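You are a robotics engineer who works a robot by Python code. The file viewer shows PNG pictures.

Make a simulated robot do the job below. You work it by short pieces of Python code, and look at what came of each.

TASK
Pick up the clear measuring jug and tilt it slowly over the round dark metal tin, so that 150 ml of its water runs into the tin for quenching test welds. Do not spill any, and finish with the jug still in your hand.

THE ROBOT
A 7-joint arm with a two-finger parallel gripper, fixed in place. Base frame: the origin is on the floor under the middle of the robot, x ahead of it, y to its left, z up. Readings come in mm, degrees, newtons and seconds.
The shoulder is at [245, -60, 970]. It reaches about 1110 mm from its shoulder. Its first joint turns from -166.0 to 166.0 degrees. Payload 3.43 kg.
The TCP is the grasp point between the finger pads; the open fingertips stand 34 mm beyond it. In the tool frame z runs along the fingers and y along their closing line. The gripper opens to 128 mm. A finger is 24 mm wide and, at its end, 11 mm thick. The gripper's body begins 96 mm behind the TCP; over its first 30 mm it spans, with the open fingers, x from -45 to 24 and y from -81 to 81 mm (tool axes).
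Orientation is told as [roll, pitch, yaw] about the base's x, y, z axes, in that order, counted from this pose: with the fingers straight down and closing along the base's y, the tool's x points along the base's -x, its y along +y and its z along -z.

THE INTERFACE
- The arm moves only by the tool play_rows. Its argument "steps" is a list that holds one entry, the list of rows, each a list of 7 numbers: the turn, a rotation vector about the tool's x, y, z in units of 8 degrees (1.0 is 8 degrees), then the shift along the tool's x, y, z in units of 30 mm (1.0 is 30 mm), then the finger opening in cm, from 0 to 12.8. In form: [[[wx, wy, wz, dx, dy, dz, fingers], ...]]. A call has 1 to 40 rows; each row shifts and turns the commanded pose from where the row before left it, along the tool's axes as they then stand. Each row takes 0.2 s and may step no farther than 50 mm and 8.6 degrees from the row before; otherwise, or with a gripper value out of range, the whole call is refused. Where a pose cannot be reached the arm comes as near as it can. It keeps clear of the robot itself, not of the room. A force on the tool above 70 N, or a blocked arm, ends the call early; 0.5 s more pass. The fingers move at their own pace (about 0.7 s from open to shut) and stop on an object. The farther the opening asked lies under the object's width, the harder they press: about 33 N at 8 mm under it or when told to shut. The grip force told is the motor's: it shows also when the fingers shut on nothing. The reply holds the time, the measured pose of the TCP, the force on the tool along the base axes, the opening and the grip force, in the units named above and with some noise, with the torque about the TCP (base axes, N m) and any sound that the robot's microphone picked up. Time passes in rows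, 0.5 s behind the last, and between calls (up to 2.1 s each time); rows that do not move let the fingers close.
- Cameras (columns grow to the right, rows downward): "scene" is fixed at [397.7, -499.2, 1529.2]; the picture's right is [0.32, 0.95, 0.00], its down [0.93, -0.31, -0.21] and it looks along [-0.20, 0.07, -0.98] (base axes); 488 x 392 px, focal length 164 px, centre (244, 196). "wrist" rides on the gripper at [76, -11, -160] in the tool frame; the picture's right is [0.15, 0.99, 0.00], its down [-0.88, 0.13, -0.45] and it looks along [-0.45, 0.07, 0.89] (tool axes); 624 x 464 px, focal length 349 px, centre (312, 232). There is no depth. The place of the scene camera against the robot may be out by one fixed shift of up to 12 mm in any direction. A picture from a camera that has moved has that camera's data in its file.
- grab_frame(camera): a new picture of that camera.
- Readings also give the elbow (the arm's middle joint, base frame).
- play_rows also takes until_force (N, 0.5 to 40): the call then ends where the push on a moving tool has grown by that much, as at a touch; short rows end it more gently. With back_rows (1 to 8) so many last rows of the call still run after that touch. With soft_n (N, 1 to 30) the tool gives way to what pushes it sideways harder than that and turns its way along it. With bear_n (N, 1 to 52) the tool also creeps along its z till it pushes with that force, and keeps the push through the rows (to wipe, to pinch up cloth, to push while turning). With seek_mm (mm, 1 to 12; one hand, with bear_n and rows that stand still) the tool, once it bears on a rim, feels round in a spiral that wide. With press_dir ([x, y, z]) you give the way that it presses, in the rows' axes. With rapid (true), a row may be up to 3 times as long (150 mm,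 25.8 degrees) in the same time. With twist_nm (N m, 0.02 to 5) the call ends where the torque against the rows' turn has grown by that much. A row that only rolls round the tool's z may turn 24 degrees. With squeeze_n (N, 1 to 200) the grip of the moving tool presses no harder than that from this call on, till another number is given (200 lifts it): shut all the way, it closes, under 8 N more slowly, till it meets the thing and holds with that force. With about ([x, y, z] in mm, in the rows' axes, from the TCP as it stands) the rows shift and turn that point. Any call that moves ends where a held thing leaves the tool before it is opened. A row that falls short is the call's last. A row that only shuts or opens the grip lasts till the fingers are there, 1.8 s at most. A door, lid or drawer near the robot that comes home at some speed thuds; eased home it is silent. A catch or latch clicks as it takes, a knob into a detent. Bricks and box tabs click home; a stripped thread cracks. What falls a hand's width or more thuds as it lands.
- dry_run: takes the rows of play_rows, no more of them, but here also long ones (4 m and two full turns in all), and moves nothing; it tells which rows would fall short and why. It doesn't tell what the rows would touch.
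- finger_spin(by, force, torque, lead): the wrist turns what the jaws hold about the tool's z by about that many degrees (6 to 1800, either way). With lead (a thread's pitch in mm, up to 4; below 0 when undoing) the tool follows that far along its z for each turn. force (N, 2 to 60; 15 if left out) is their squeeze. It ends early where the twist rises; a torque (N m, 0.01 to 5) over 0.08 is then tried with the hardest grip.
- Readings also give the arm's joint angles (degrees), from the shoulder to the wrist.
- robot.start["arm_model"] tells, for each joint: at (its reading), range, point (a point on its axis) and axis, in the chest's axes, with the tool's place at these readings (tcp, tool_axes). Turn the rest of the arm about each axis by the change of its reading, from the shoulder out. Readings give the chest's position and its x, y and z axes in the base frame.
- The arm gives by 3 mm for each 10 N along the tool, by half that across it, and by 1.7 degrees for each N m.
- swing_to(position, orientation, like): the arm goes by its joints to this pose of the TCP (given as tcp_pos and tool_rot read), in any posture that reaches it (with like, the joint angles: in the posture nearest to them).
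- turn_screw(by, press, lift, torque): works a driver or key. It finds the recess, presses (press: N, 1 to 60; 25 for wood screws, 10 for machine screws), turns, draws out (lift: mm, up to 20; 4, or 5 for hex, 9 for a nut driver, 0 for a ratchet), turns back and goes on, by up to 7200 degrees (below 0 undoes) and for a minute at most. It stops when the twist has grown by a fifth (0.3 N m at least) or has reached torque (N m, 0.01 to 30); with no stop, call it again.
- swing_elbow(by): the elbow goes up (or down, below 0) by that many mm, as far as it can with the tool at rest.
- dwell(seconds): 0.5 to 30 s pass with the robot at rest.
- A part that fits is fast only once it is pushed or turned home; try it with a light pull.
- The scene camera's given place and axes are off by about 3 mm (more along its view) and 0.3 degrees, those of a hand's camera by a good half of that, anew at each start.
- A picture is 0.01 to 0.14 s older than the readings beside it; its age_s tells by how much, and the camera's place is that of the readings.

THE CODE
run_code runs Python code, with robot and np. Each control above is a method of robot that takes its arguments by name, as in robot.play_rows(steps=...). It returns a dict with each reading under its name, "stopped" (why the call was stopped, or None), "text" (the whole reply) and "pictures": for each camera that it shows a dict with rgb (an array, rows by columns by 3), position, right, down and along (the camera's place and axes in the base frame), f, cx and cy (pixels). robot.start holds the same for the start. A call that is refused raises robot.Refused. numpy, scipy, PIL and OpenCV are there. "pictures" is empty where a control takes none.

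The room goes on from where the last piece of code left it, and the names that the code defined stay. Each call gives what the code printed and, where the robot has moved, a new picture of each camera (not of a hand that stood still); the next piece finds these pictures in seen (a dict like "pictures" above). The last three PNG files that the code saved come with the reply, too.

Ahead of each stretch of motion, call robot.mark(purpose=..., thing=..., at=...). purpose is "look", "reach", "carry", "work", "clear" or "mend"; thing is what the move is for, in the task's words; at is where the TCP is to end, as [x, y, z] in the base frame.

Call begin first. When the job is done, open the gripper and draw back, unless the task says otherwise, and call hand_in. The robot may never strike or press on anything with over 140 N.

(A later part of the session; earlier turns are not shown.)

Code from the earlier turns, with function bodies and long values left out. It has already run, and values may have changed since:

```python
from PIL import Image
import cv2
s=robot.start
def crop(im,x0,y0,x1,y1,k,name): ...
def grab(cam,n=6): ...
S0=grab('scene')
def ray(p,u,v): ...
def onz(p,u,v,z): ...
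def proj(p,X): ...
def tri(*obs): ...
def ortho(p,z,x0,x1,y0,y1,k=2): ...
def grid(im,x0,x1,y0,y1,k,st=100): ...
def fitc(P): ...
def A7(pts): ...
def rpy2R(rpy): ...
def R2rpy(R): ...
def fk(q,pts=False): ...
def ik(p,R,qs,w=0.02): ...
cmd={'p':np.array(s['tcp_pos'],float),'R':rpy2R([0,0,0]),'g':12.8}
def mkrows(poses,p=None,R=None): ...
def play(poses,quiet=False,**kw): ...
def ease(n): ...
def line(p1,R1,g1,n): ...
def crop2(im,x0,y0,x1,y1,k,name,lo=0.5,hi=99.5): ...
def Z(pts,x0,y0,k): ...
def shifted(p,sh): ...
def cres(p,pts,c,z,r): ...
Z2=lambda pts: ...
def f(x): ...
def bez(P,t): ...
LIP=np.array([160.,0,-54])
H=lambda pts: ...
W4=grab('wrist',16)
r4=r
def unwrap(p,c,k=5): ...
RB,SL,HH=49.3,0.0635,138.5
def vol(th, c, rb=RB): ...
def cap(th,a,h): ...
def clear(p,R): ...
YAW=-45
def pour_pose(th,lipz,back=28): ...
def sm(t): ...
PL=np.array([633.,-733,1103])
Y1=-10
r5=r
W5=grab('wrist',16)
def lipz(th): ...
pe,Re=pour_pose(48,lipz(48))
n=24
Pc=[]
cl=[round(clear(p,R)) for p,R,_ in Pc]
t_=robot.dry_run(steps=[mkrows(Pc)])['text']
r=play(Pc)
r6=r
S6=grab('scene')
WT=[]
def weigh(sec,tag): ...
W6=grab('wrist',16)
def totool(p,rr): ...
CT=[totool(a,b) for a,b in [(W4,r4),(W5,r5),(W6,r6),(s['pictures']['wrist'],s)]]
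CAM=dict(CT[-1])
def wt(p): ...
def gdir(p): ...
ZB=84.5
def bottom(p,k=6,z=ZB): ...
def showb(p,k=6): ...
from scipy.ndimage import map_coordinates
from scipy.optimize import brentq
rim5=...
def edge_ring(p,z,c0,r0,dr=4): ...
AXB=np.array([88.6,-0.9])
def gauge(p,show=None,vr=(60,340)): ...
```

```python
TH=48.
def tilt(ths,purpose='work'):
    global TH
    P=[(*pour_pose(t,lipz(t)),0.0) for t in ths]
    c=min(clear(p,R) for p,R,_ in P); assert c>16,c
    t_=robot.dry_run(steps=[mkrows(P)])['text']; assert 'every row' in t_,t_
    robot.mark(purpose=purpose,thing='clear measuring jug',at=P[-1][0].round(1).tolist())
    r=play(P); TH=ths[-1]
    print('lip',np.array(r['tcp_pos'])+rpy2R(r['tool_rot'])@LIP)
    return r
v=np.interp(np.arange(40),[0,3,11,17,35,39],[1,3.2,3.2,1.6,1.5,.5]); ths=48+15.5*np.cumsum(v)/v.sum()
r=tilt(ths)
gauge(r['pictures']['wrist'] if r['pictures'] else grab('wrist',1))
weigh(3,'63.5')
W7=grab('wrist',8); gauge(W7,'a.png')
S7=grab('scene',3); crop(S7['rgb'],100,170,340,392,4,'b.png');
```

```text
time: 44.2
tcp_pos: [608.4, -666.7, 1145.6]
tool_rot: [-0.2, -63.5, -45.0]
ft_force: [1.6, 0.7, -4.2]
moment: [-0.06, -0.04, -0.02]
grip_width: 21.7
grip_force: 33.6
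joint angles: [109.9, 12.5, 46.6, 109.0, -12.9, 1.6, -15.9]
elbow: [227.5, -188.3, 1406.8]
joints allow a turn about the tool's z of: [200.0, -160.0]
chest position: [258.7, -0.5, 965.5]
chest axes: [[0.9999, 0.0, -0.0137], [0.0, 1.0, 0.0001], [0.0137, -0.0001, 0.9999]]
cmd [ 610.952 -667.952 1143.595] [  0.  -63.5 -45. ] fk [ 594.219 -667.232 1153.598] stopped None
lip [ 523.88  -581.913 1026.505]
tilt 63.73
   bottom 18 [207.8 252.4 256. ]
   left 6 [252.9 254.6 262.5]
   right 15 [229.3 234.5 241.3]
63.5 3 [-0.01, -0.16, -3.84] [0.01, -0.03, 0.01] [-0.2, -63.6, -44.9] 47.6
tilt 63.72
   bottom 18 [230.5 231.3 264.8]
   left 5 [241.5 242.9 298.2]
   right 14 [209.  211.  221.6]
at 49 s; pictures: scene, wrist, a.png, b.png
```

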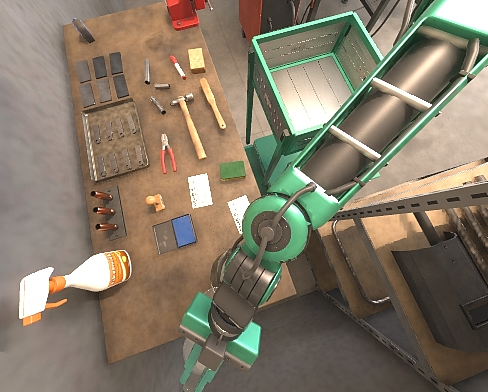

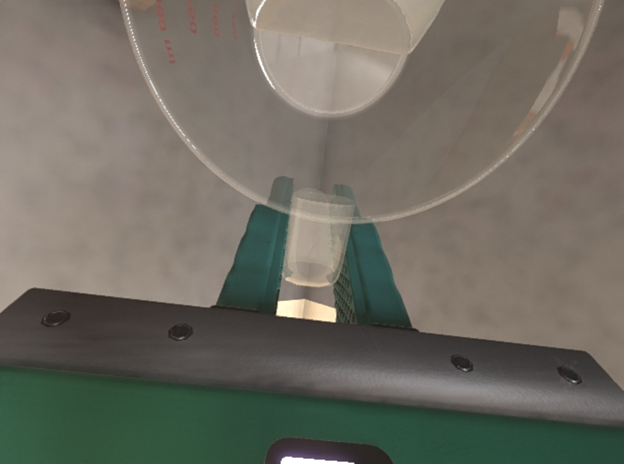

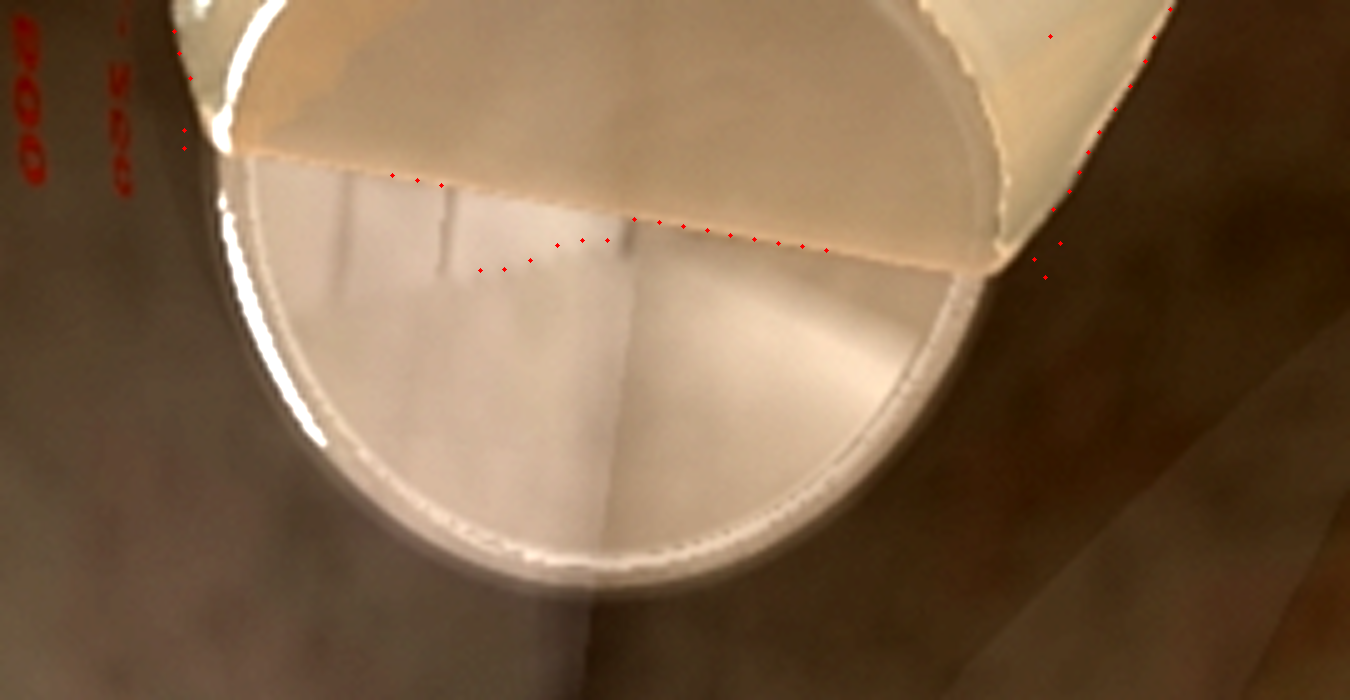

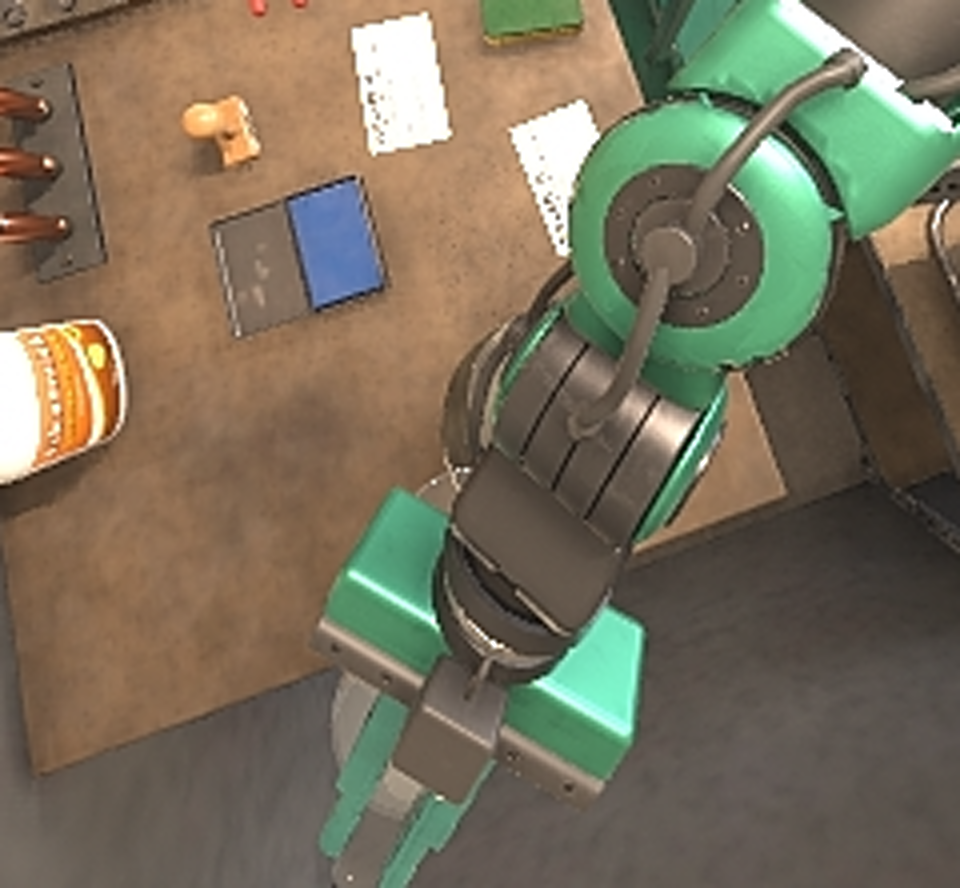

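```python
def bline(p):
    # water line on the bottom by its colour (orange meniscus against grey bottom)
    up=gdir(p); th=np.degrees(np.arctan2(-up[0],-up[2]))
    im,xs,ys=bottom(p,10); m=(ys>0)&(ys<25)
    pr=im[:,m].mean(1); ok=(xs<106)&(xs>50)
    gr=np.gradient(pr[:,0]-0.5*pr[:,2]); gr[~ok]=0; x=xs[np.argmin(gr)]
    print('   line x %.2f tilt %.2f V %.1f'%(x,th,vol(th,-(x-AXB[0])*np.sin(np.radians(th)))))
bline(W6);bline(W7)
W7b=grab('wrist',4); gauge(W7b); bline(W7b)
r=tilt(63.5+3.5*ease(14))
bline(r['pictures']['wrist'])
weigh(3,'67a'); bline(grab('wrist',2))
weigh(4,'67b')
W8=grab('wrist',8); gauge(W8,'a.png'); bline(W8)
```

```text
line x 58.05 tilt 47.97 V 295.1
   line x 84.35 tilt 63.72 V 231.9
tilt 63.72
   bottom 17 [222.2 224.5 226.7]
   left 6 [217.1 247.7 300.6]
   right 15 [202.4 205.6 237.2]
   line x 85.05 tilt 63.72 V 224.8
time: 55.3
tcp_pos: [604.6, -661.9, 1147.6]
tool_rot: [-0.1, -66.9, -45.1]
ft_force: [-0.6, -0.8, -3.3]
moment: [0.01, 0.0, 0.02]
grip_width: 21.7
grip_force: 32.5
joint angles: [111.3, 11.3, 46.1, 111.7, -15.8, -3.1, -16.4]
elbow: [231.2, -184.0, 1410.9]
joints allow a turn about the tool's z of: [200.0, -150.0]
chest position: [258.7, -0.6, 965.5]
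chest axes: [[0.9999, 0.0, -0.0137], [0.0, 1.0, 0.0001], [0.0137, -0.0001, 0.9999]]
cmd [ 605.654 -662.654 1147.181] [ -0. -67. -45.] fk [ 588.848 -661.578 1157.017] stopped None
lip [ 525.296 -582.185 1021.615]
Traceback (most recent call last):
  File "code22", line 12, in <module>
    bline(r['pictures']['wrist'])
          ~~~~~~~~~~~~~^^^^^^^^^
KeyError: 'wrist'
at 55 s; pictures: scene, wrist
```

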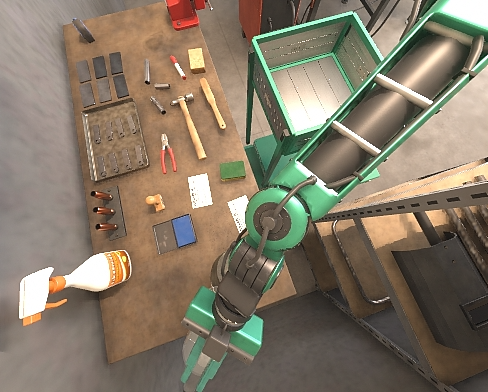

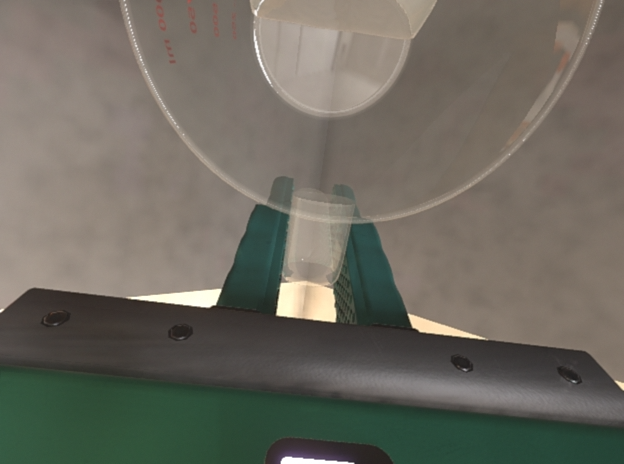

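```python
def bline(p):
    up=gdir(p); th=np.degrees(np.arctan2(-up[0],-up[2]))
    im,xs,ys=bottom(p,10); m=(ys>0)&(ys<25)
    pr=im[:,m].mean(1); ok=(xs<106)&(xs>50)
    gr=np.gradient(pr[:,0]-0.5*pr[:,2]); gr[~ok]=0; x=xs[np.argmin(gr)]
    V=vol(th,-(x-AXB[0])*np.sin(np.radians(th)))
    print('   line x %.2f tilt %.2f V %.1f'%(x,th,V)); return V
bline(seen['wrist'])
for i in range(3):
    W8=grab('wrist',1); V=bline(W8)
    if V<148:
        r=tilt(TH+(55-TH)*ease(8)); break
    if i<2: weigh(2,'67')
gauge(W8,'a.png')
```

```text
line x 92.05 tilt 66.85 V 189.9
   line x 92.95 tilt 66.86 V 181.2
67 2 [-0.01, -0.01, -3.2] [-0.03, 0.01, 0.0] [0.0, -66.9, -45.1] 59.8
   line x 93.85 tilt 66.85 V 172.6
67 2 [-0.17, -0.17, -3.16] [-0.03, -0.04, 0.02] [-0.1, -66.9, -45.1] 62.1
   line x 94.45 tilt 66.85 V 167.0
tilt 66.85
   bottom 18 [166.5 182.5 254.7]
   left 6 [281.7 288.3 300.2]
   right 13 [151.1 278.  318.3]
at 62 s; pictures: scene, wrist, a.png
```

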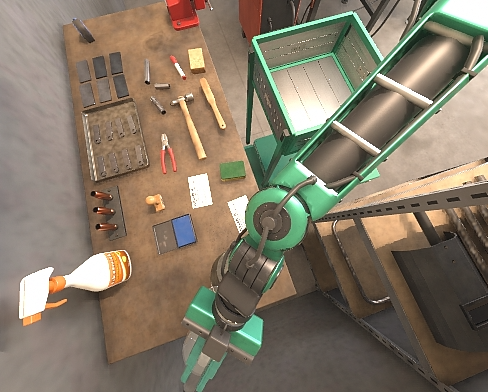

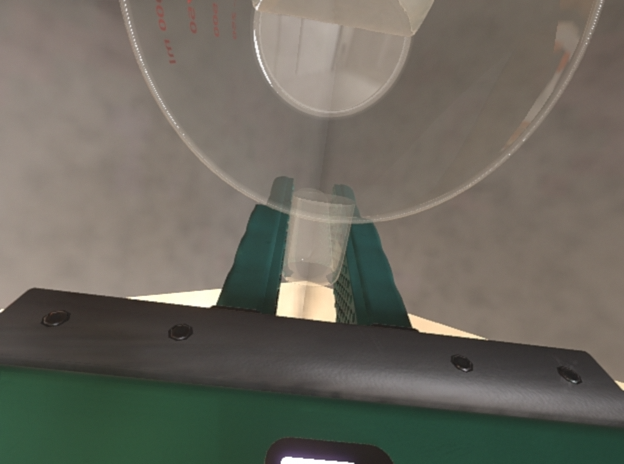

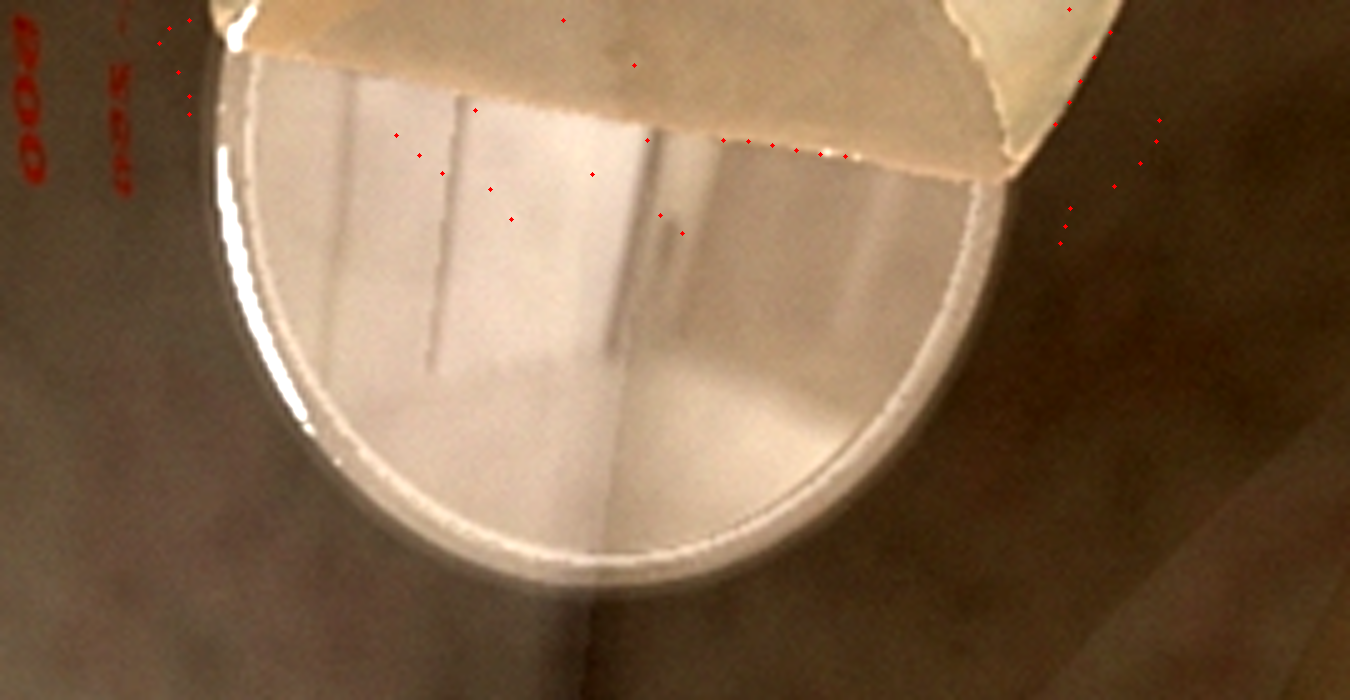

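```python
V=bline(grab('wrist',1))
if V>157: r=tilt(TH+0.7*ease(4))
for i in range(14):
    W9=grab('wrist',1); V=bline(W9)
    if V<147.2: break
    weigh(2 if V>152 else 1,'67.7')
if V<148.5:
    r=tilt(TH+(48-TH)*ease(14))
    for i in range(3): weigh(5,'after48')
    W10=grab('wrist',8); gauge(W10,'a.png'); bline(W10)
```

```text
line x 94.95 tilt 66.85 V 162.4
time: 66.0
tcp_pos: [602.5, -660.4, 1149.6]
tool_rot: [-0.2, -67.7, -44.9]
ft_force: [-0.4, 0.3, -2.5]
moment: [-0.01, 0.06, 0.03]
grip_width: 21.7
grip_force: 32.8
joint angles: [111.5, 11.2, 45.9, 112.2, -16.4, -4.3, -16.7]
elbow: [228.2, -177.4, 1413.8]
joints allow a turn about the tool's z of: [200.0, -150.0]
chest position: [258.7, -0.6, 965.5]
chest axes: [[0.9999, 0.0, -0.0137], [0.0, 1.0, 0.0002], [0.0137, -0.0002, 0.9999]]
cmd [ 604.558 -661.558 1147.843] [  0.  -67.7 -45. ] fk [ 587.542 -661.567 1157.963] stopped None
lip [ 524.238 -582.145 1022.057]
   line x 95.85 tilt 67.63 V 161.5
67.7 2 [0.19, 0.27, -2.92] [0.01, -0.02, -0.01] [-0.2, -67.8, -44.9] 68.3
   line x 96.05 tilt 67.65 V 159.9
67.7 2 [-0.08, 0.05, -3.09] [-0.01, -0.06, -0.03] [-0.2, -67.8, -44.9] 70.7
   line x 96.15 tilt 67.65 V 159.0
67.7 2 [0.28, -0.09, -3.25] [-0.03, -0.01, 0.03] [-0.2, -67.8, -44.9] 73.0
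   line x 96.25 tilt 67.65 V 158.1
67.7 2 [-0.08, 0.23, -3.28] [-0.02, 0.0, 0.01] [-0.2, -67.8, -44.9] 75.3
   line x 96.25 tilt 67.65 V 158.1
67.7 2 [-0.07, 0.02, -3.14] [0.0, 0.0, 0.03] [-0.2, -67.8, -44.9] 77.6
   line x 96.15 tilt 67.65 V 159.0
67.7 2 [0.09, 0.1, -2.91] [-0.03, 0.01, 0.02] [-0.2, -67.8, -44.9] 79.9
   line x 96.45 tilt 67.65 V 156.2
67.7 2 [-0.27, 0.17, -2.9] [-0.03, 0.01, 0.0] [-0.2, -67.8, -44.9] 81.9
   line x 96.45 tilt 67.65 V 156.2
67.7 2 [-0.04, -0.08, -3.04] [0.0, 0.01, 0.01] [-0.2, -67.8, -44.9] 83.9
   line x 96.45 tilt 67.65 V 156.2
67.7 2 [0.15, -0.24, -3.16] [-0.02, -0.02, -0.01] [-0.2, -67.8, -44.9] 85.9
   line x 96.35 tilt 67.65 V 157.1
67.7 2 [0.07, 0.01, -3.28] [-0.03, -0.04, 0.02] [-0.2, -67.8, -44.9] 87.9
   line x 96.45 tilt 67.65 V 156.2
67.7 2 [0.15, 0.15, -3.18] [0.02, 0.01, -0.01] [-0.2, -67.8, -44.9] 89.9
   line x 96.45 tilt 67.65 V 156.2
67.7 2 [0.02, -0.12, -2.91] [-0.03, -0.01, 0.02] [-0.2, -67.8, -44.9] 91.9
   line x 96.45 tilt 67.65 V 156.2
67.7 2 [-0.16, -0.03, -3.04] [-0.01, 0.01, 0.03] [-0.2, -67.8, -44.9] 93.9
   line x 96.45 tilt 67.65 V 156.2
67.7 2 [0.04, 0.06, -3.16] [-0.04, 0.01, 0.04] [-0.2, -67.8, -44.9] 95.9
at 96 s; pictures: scene, wrist
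```

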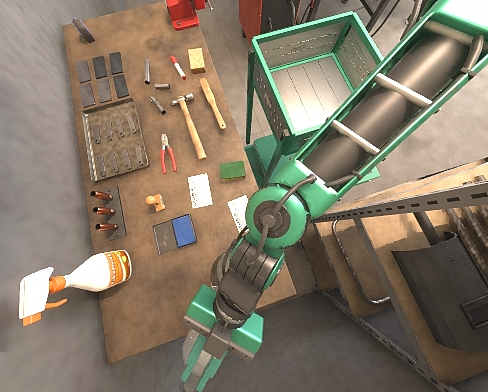

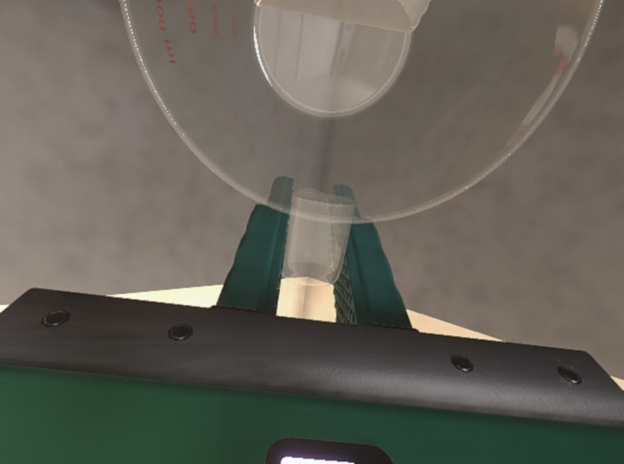

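```python
r=tilt(TH+1.2*ease(4))
Vs=[]
for i in range(10):
    W9=grab('wrist',1); V=bline(W9); Vs.append(V)
    if V<145.6 or (i>=3 and Vs[-3]-V<0.5): break
    weigh(1,'68.9')
if V<147.5:
    r=tilt(TH+(48-TH)*ease(14))
    weigh(8,'after48')
    W10=grab('wrist',8); gauge(W10,'a.png'); bline(W10)
```

```text
time: 96.9
tcp_pos: [599.7, -658.2, 1149.6]
tool_rot: [-0.5, -68.8, -44.7]
ft_force: [1.0, 0.4, -2.9]
moment: [-0.02, 0.01, -0.03]
grip_width: 21.7
grip_force: 32.6
joint angles: [111.9, 10.8, 45.8, 113.3, -17.2, -6.1, -16.9]
elbow: [229.5, -175.6, 1411.7]
joints allow a turn about the tool's z of: [190.0, -150.0]
chest position: [258.7, -0.5, 965.5]
chest axes: [[0.9999, 0.0, -0.0137], [0.0, 1.0, 0.0001], [0.0137, -0.0001, 0.9999]]
cmd [ 602.652 -659.652 1148.933] [  0.  -68.9 -45. ] fk [ 586.013 -658.744 1158.003] stopped None
lip [ 523.12  -581.755 1019.955]
   line x 97.55 tilt 68.82 V 157.4
68.9 1 [0.17, 0.19, -2.88] [0.0, 0.04, -0.02] [-0.5, -68.7, -44.7] 98.2
   line x 98.05 tilt 68.82 V 152.7
68.9 1 [0.01, -0.04, -3.17] [-0.01, -0.02, 0.04] [-0.5, -68.7, -44.7] 99.5
   line x 98.25 tilt 68.81 V 150.8
68.9 1 [-0.08, 0.06, -2.93] [0.01, 0.0, 0.01] [-0.5, -68.7, -44.7] 100.8
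   line x 98.35 tilt 68.81 V 149.8
68.9 1 [-0.03, 0.06, -2.83] [-0.02, -0.01, 0.04] [-0.5, -68.7, -44.7] 102.2
   line x 98.55 tilt 68.81 V 148.0
68.9 1 [-0.06, -0.17, -3.01] [0.0, 0.04, -0.02] [-0.5, -68.7, -44.7] 103.5
   line x 98.75 tilt 68.81 V 146.2
68.9 1 [0.02, 0.34, -3.22] [0.0, 0.02, -0.02] [-0.5, -68.7, -44.7] 104.8
   line x 99.25 tilt 68.81 V 141.7
time: 108.4
tcp_pos: [629.8, -688.9, 1130.1]
tool_rot: [-0.2, -48.0, -44.8]
ft_force: [0.2, -0.1, -2.2]
moment: [-0.03, -0.07, 0.01]
grip_width: 21.7
grip_force: 32.9
joint angles: [101.2, 19.1, 46.9, 95.1, 1.0, 24.3, -17.7]
elbow: [240.3, -236.4, 1393.1]
joints allow a turn about the tool's z of: [220.0, -160.0]
chest position: [258.7, -0.5, 965.5]
chest axes: [[0.9999, 0.0, -0.0137], [0.0, 1.0, 0.0001], [0.0137, -0.0001, 0.9999]]
cmd [ 630.379 -687.379 1127.77 ] [  0. -48. -45.] fk [ 613.649 -688.265 1138.3  ] stopped None
lip [ 525.491 -585.051 1047.33 ]
after48 8 [-0.08, 0.04, -2.88] [-0.05, -0.07, 0.0] [-0.2, -48.0, -44.6] 116.4
tilt 47.99
   bottom 19 [125.3 140.8 141.5]
   left 10 [147.4 188.  285.6]
   right 21 [127.  130.5 211.4]
   line x 82.95 tilt 47.99 V 124.9
at 116 s; pictures: scene, wrist, a.png
```

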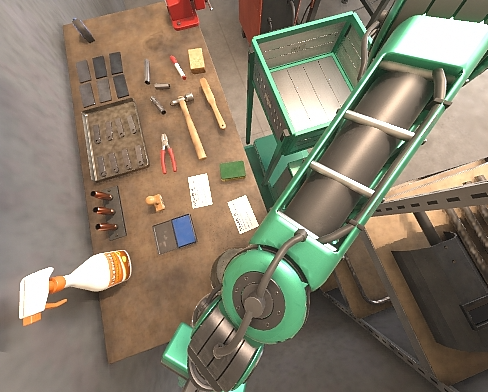

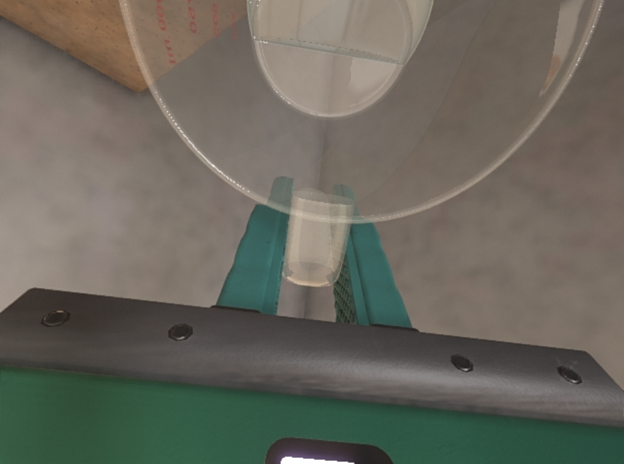

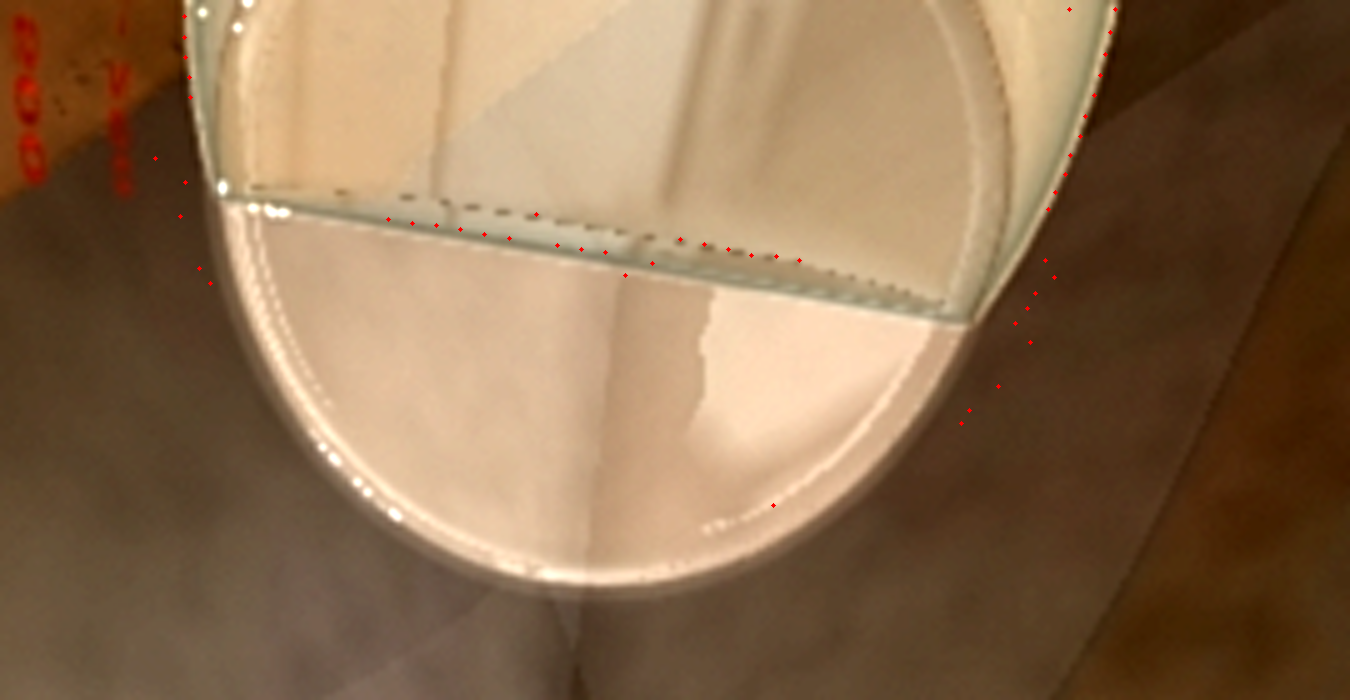

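```python
PF=np.array([646.,-700,1112]); ps=cmd['p'].copy()
Pd=[(bez([ps,ps+[8,-8,6],PF+[0,-4,22],PF],e),rpy2R([0,-48*(1-e),YAW]),0.0) for e in ease(18)]
cl=[round(clear(p,R)) for p,R,_ in Pd]; print(cl)
t_=robot.dry_run(steps=[mkrows(Pd)])['text']; print(t_)
assert min(cl)>=18 and 'every row' in t_
robot.mark(purpose='work',thing='clear measuring jug',at=PF.tolist())
r=play(Pd)
weigh(2,'final')
W11=grab('wrist',8); S11=grab('scene',8)
gauge(W11,'a.png')
Image.fromarray(np.hstack([crop(S0['rgb'],130,200,320,380,4,'t.png'),crop(S11['rgb'],130,200,320,380,4,'t.png')])).save('b.png')
crop(W11['rgb'],0,0,624,464,2,'t.png');
```

```text
[23, 23, 24, 25, 25, 25, 24, 22, 18, 14, 15, 20, 25, 28, 31, 33, 34, 34]
every row is in reach
Traceback (most recent call last):
  File "code26", line 6, in <module>
    assert min(cl)>=18 and 'every row' in t_
           ^^^^^^^^^^^^^^^^^^^^^^^^^^^^^^^^^
AssertionError
at 116 s; pictures: scene, wrist
```

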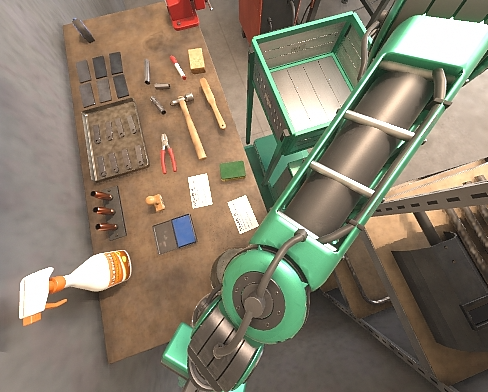

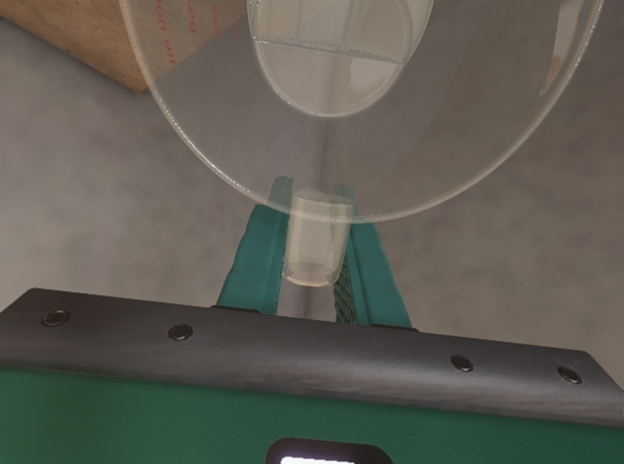

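```python
PF=np.array([646.,-700,1118])
Pd=[(bez([ps,ps+[8,-8,14],PF+[0,-4,28],PF],e),rpy2R([0,-48*(1-e),YAW]),0.0) for e in ease(18)]
cl=[round(clear(p,R)) for p,R,_ in Pd]; print(cl)
t_=robot.dry_run(steps=[mkrows(Pd)])['text']; print(t_)
assert min(cl)>=18 and 'every row' in t_
robot.mark(purpose='work',thing='clear measuring jug',at=PF.tolist())
r=play(Pd)
W11=grab('wrist',8); S11=grab('scene',8)
gauge(W11,'a.png')
Image.fromarray(np.hstack([crop(S0['rgb'],130,200,320,380,4,'t.png'),crop(S11['rgb'],130,200,320,380,4,'t.png')])).save('b.png')
crop(W11['rgb'],0,0,624,464,2,'t.png');
```

```text
[23, 24, 25, 27, 28, 28, 28, 26, 22, 21, 24, 28, 33, 36, 38, 39, 40, 40]
every row is in reach
time: 121.0
tcp_pos: [645.0, -699.0, 1119.4]
tool_rot: [-0.2, -0.1, -45.0]
ft_force: [0.2, 0.5, -2.2]
moment: [-0.2, -0.17, 0.01]
grip_width: 21.7
grip_force: 33.1
joint angles: [55.8, 47.7, -4.9, 29.2, 18.2, 103.4, -31.8]
elbow: [447.1, -365.1, 1246.5]
joints allow a turn about the tool's z of: [10.0, -190.0]
chest position: [258.7, -0.5, 965.5]
chest axes: [[0.9999, 0.0, -0.0138], [0.0, 1.0, 0.0001], [0.0138, -0.0001, 0.9999]]
cmd [ 646. -700. 1118.] [  0.   0. -45.] fk [ 630.149 -700.112 1127.648] stopped None
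tilt 0.13
   left 50 [130.5 135.8 143.6]
   right 58 [113.2 114.7 116.8]
at 121 s; pictures: scene, wrist, a.png, b.png, t.png
```

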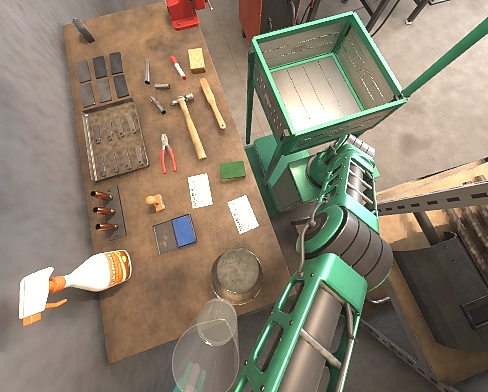

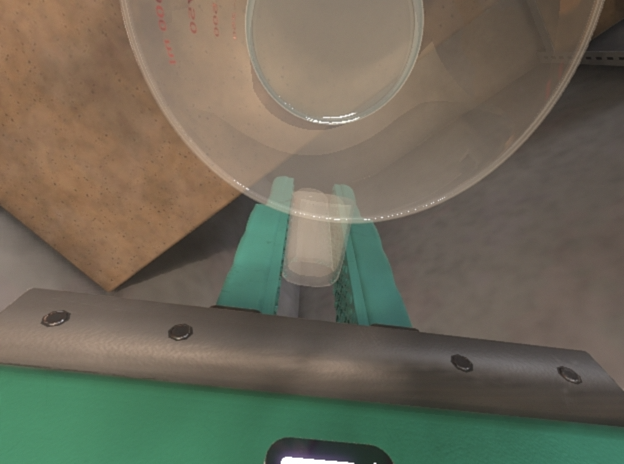

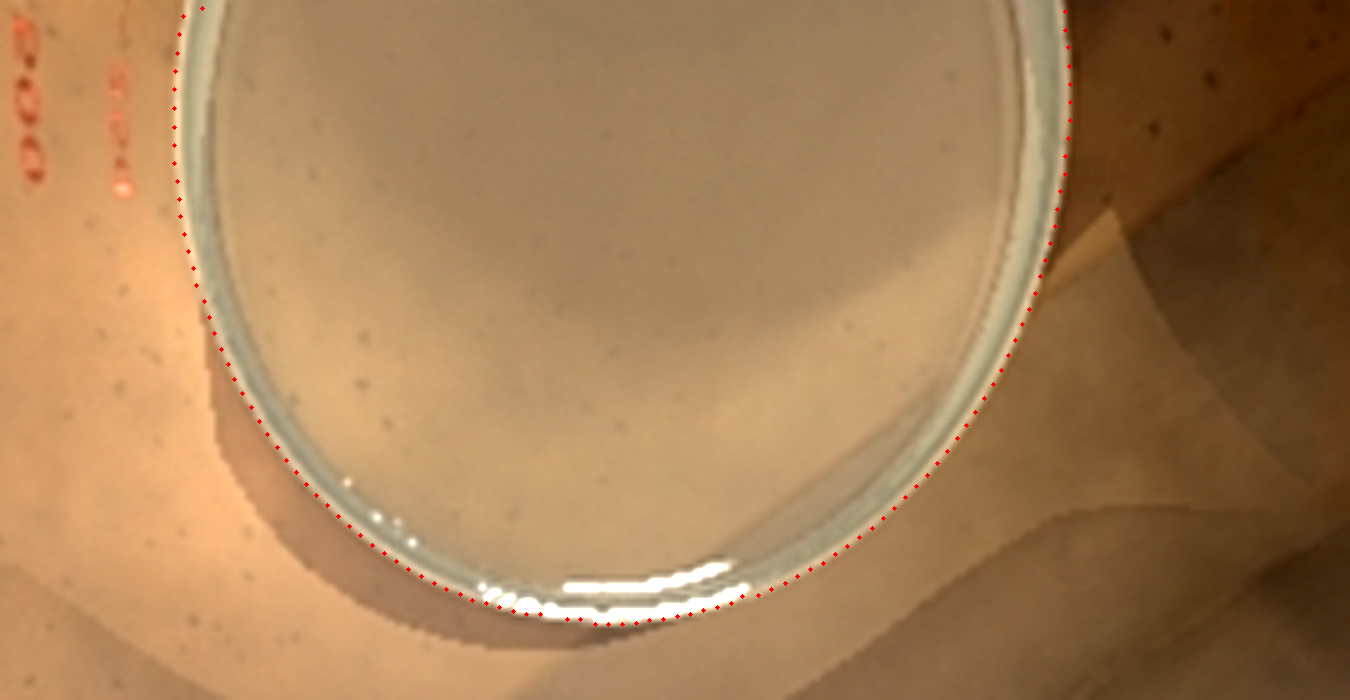

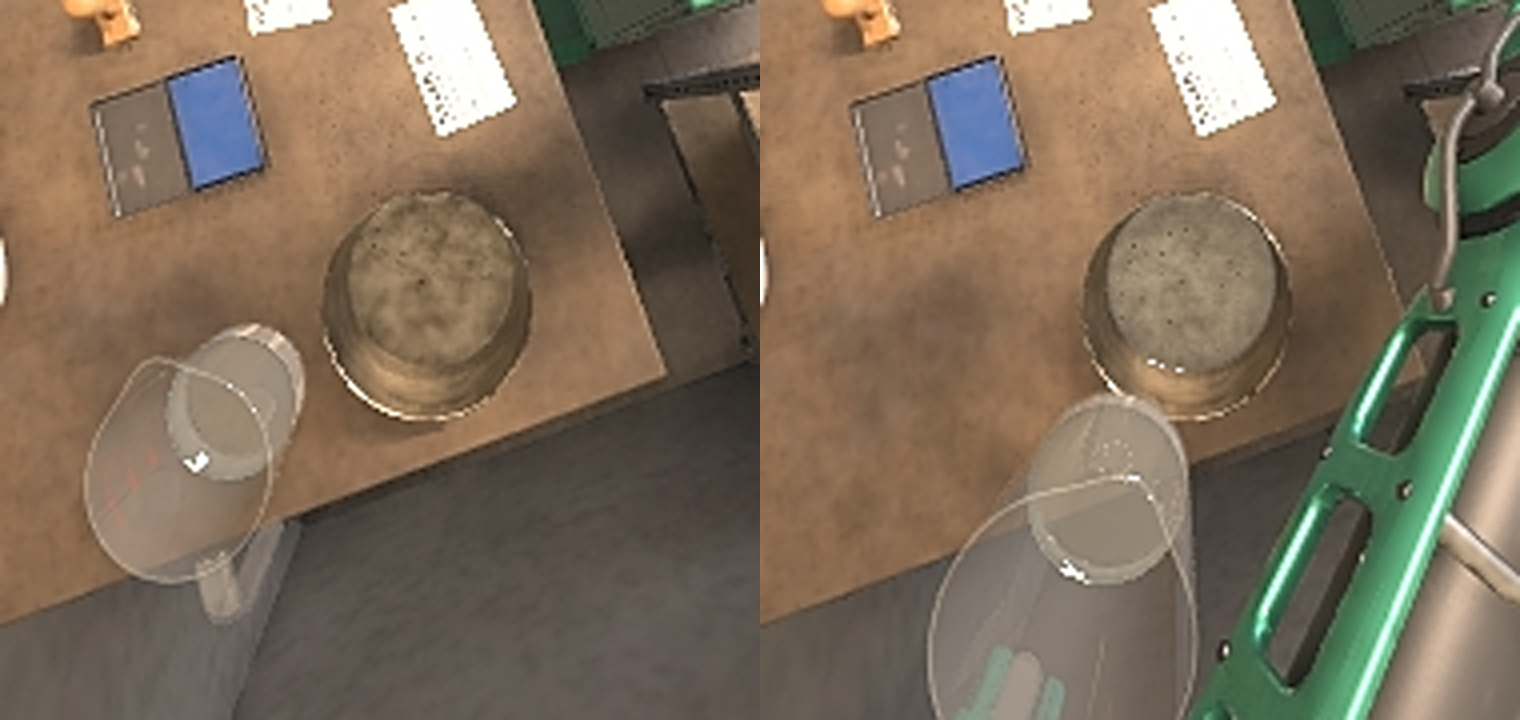

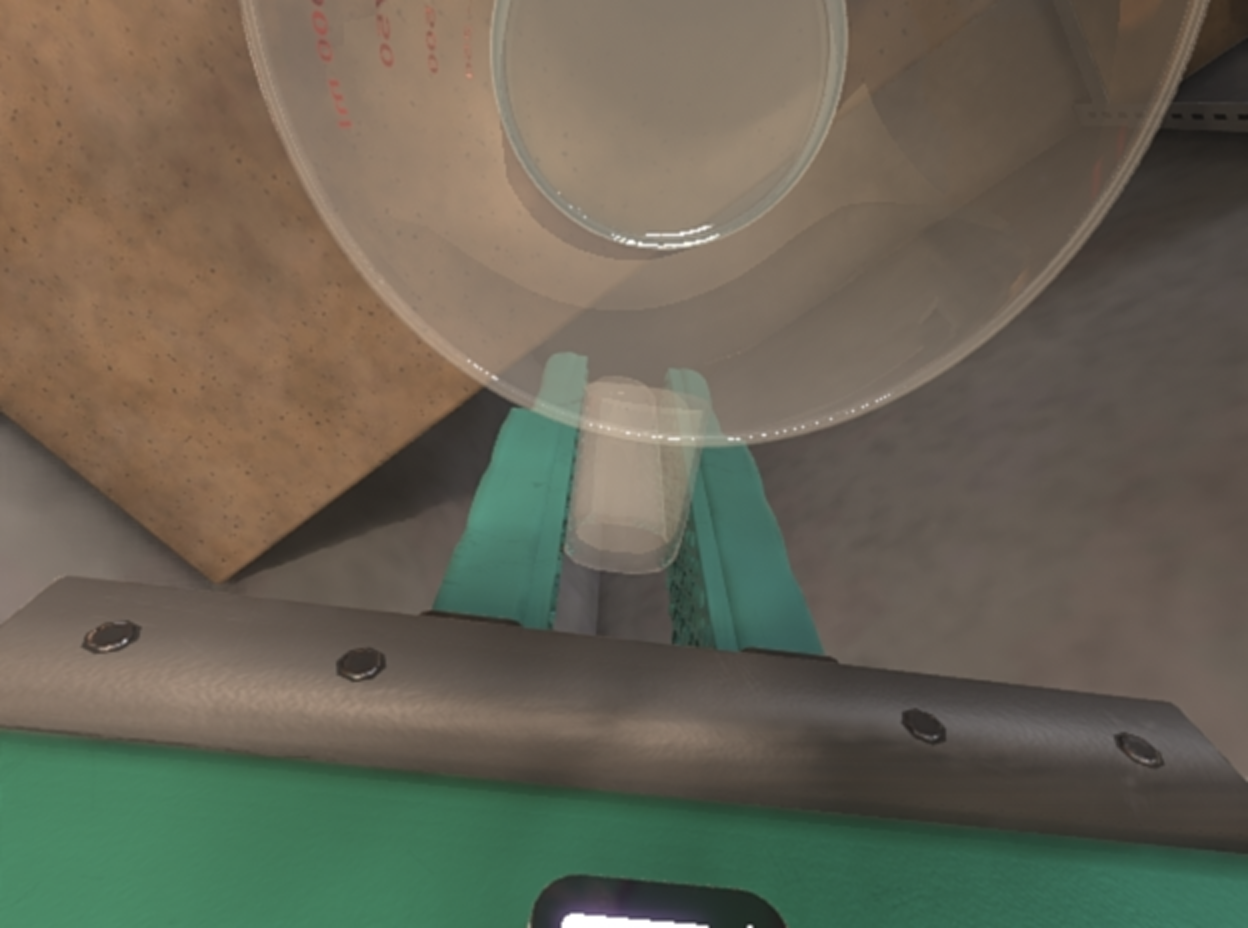

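Request:
hand_in()

```text
Handed in.
```

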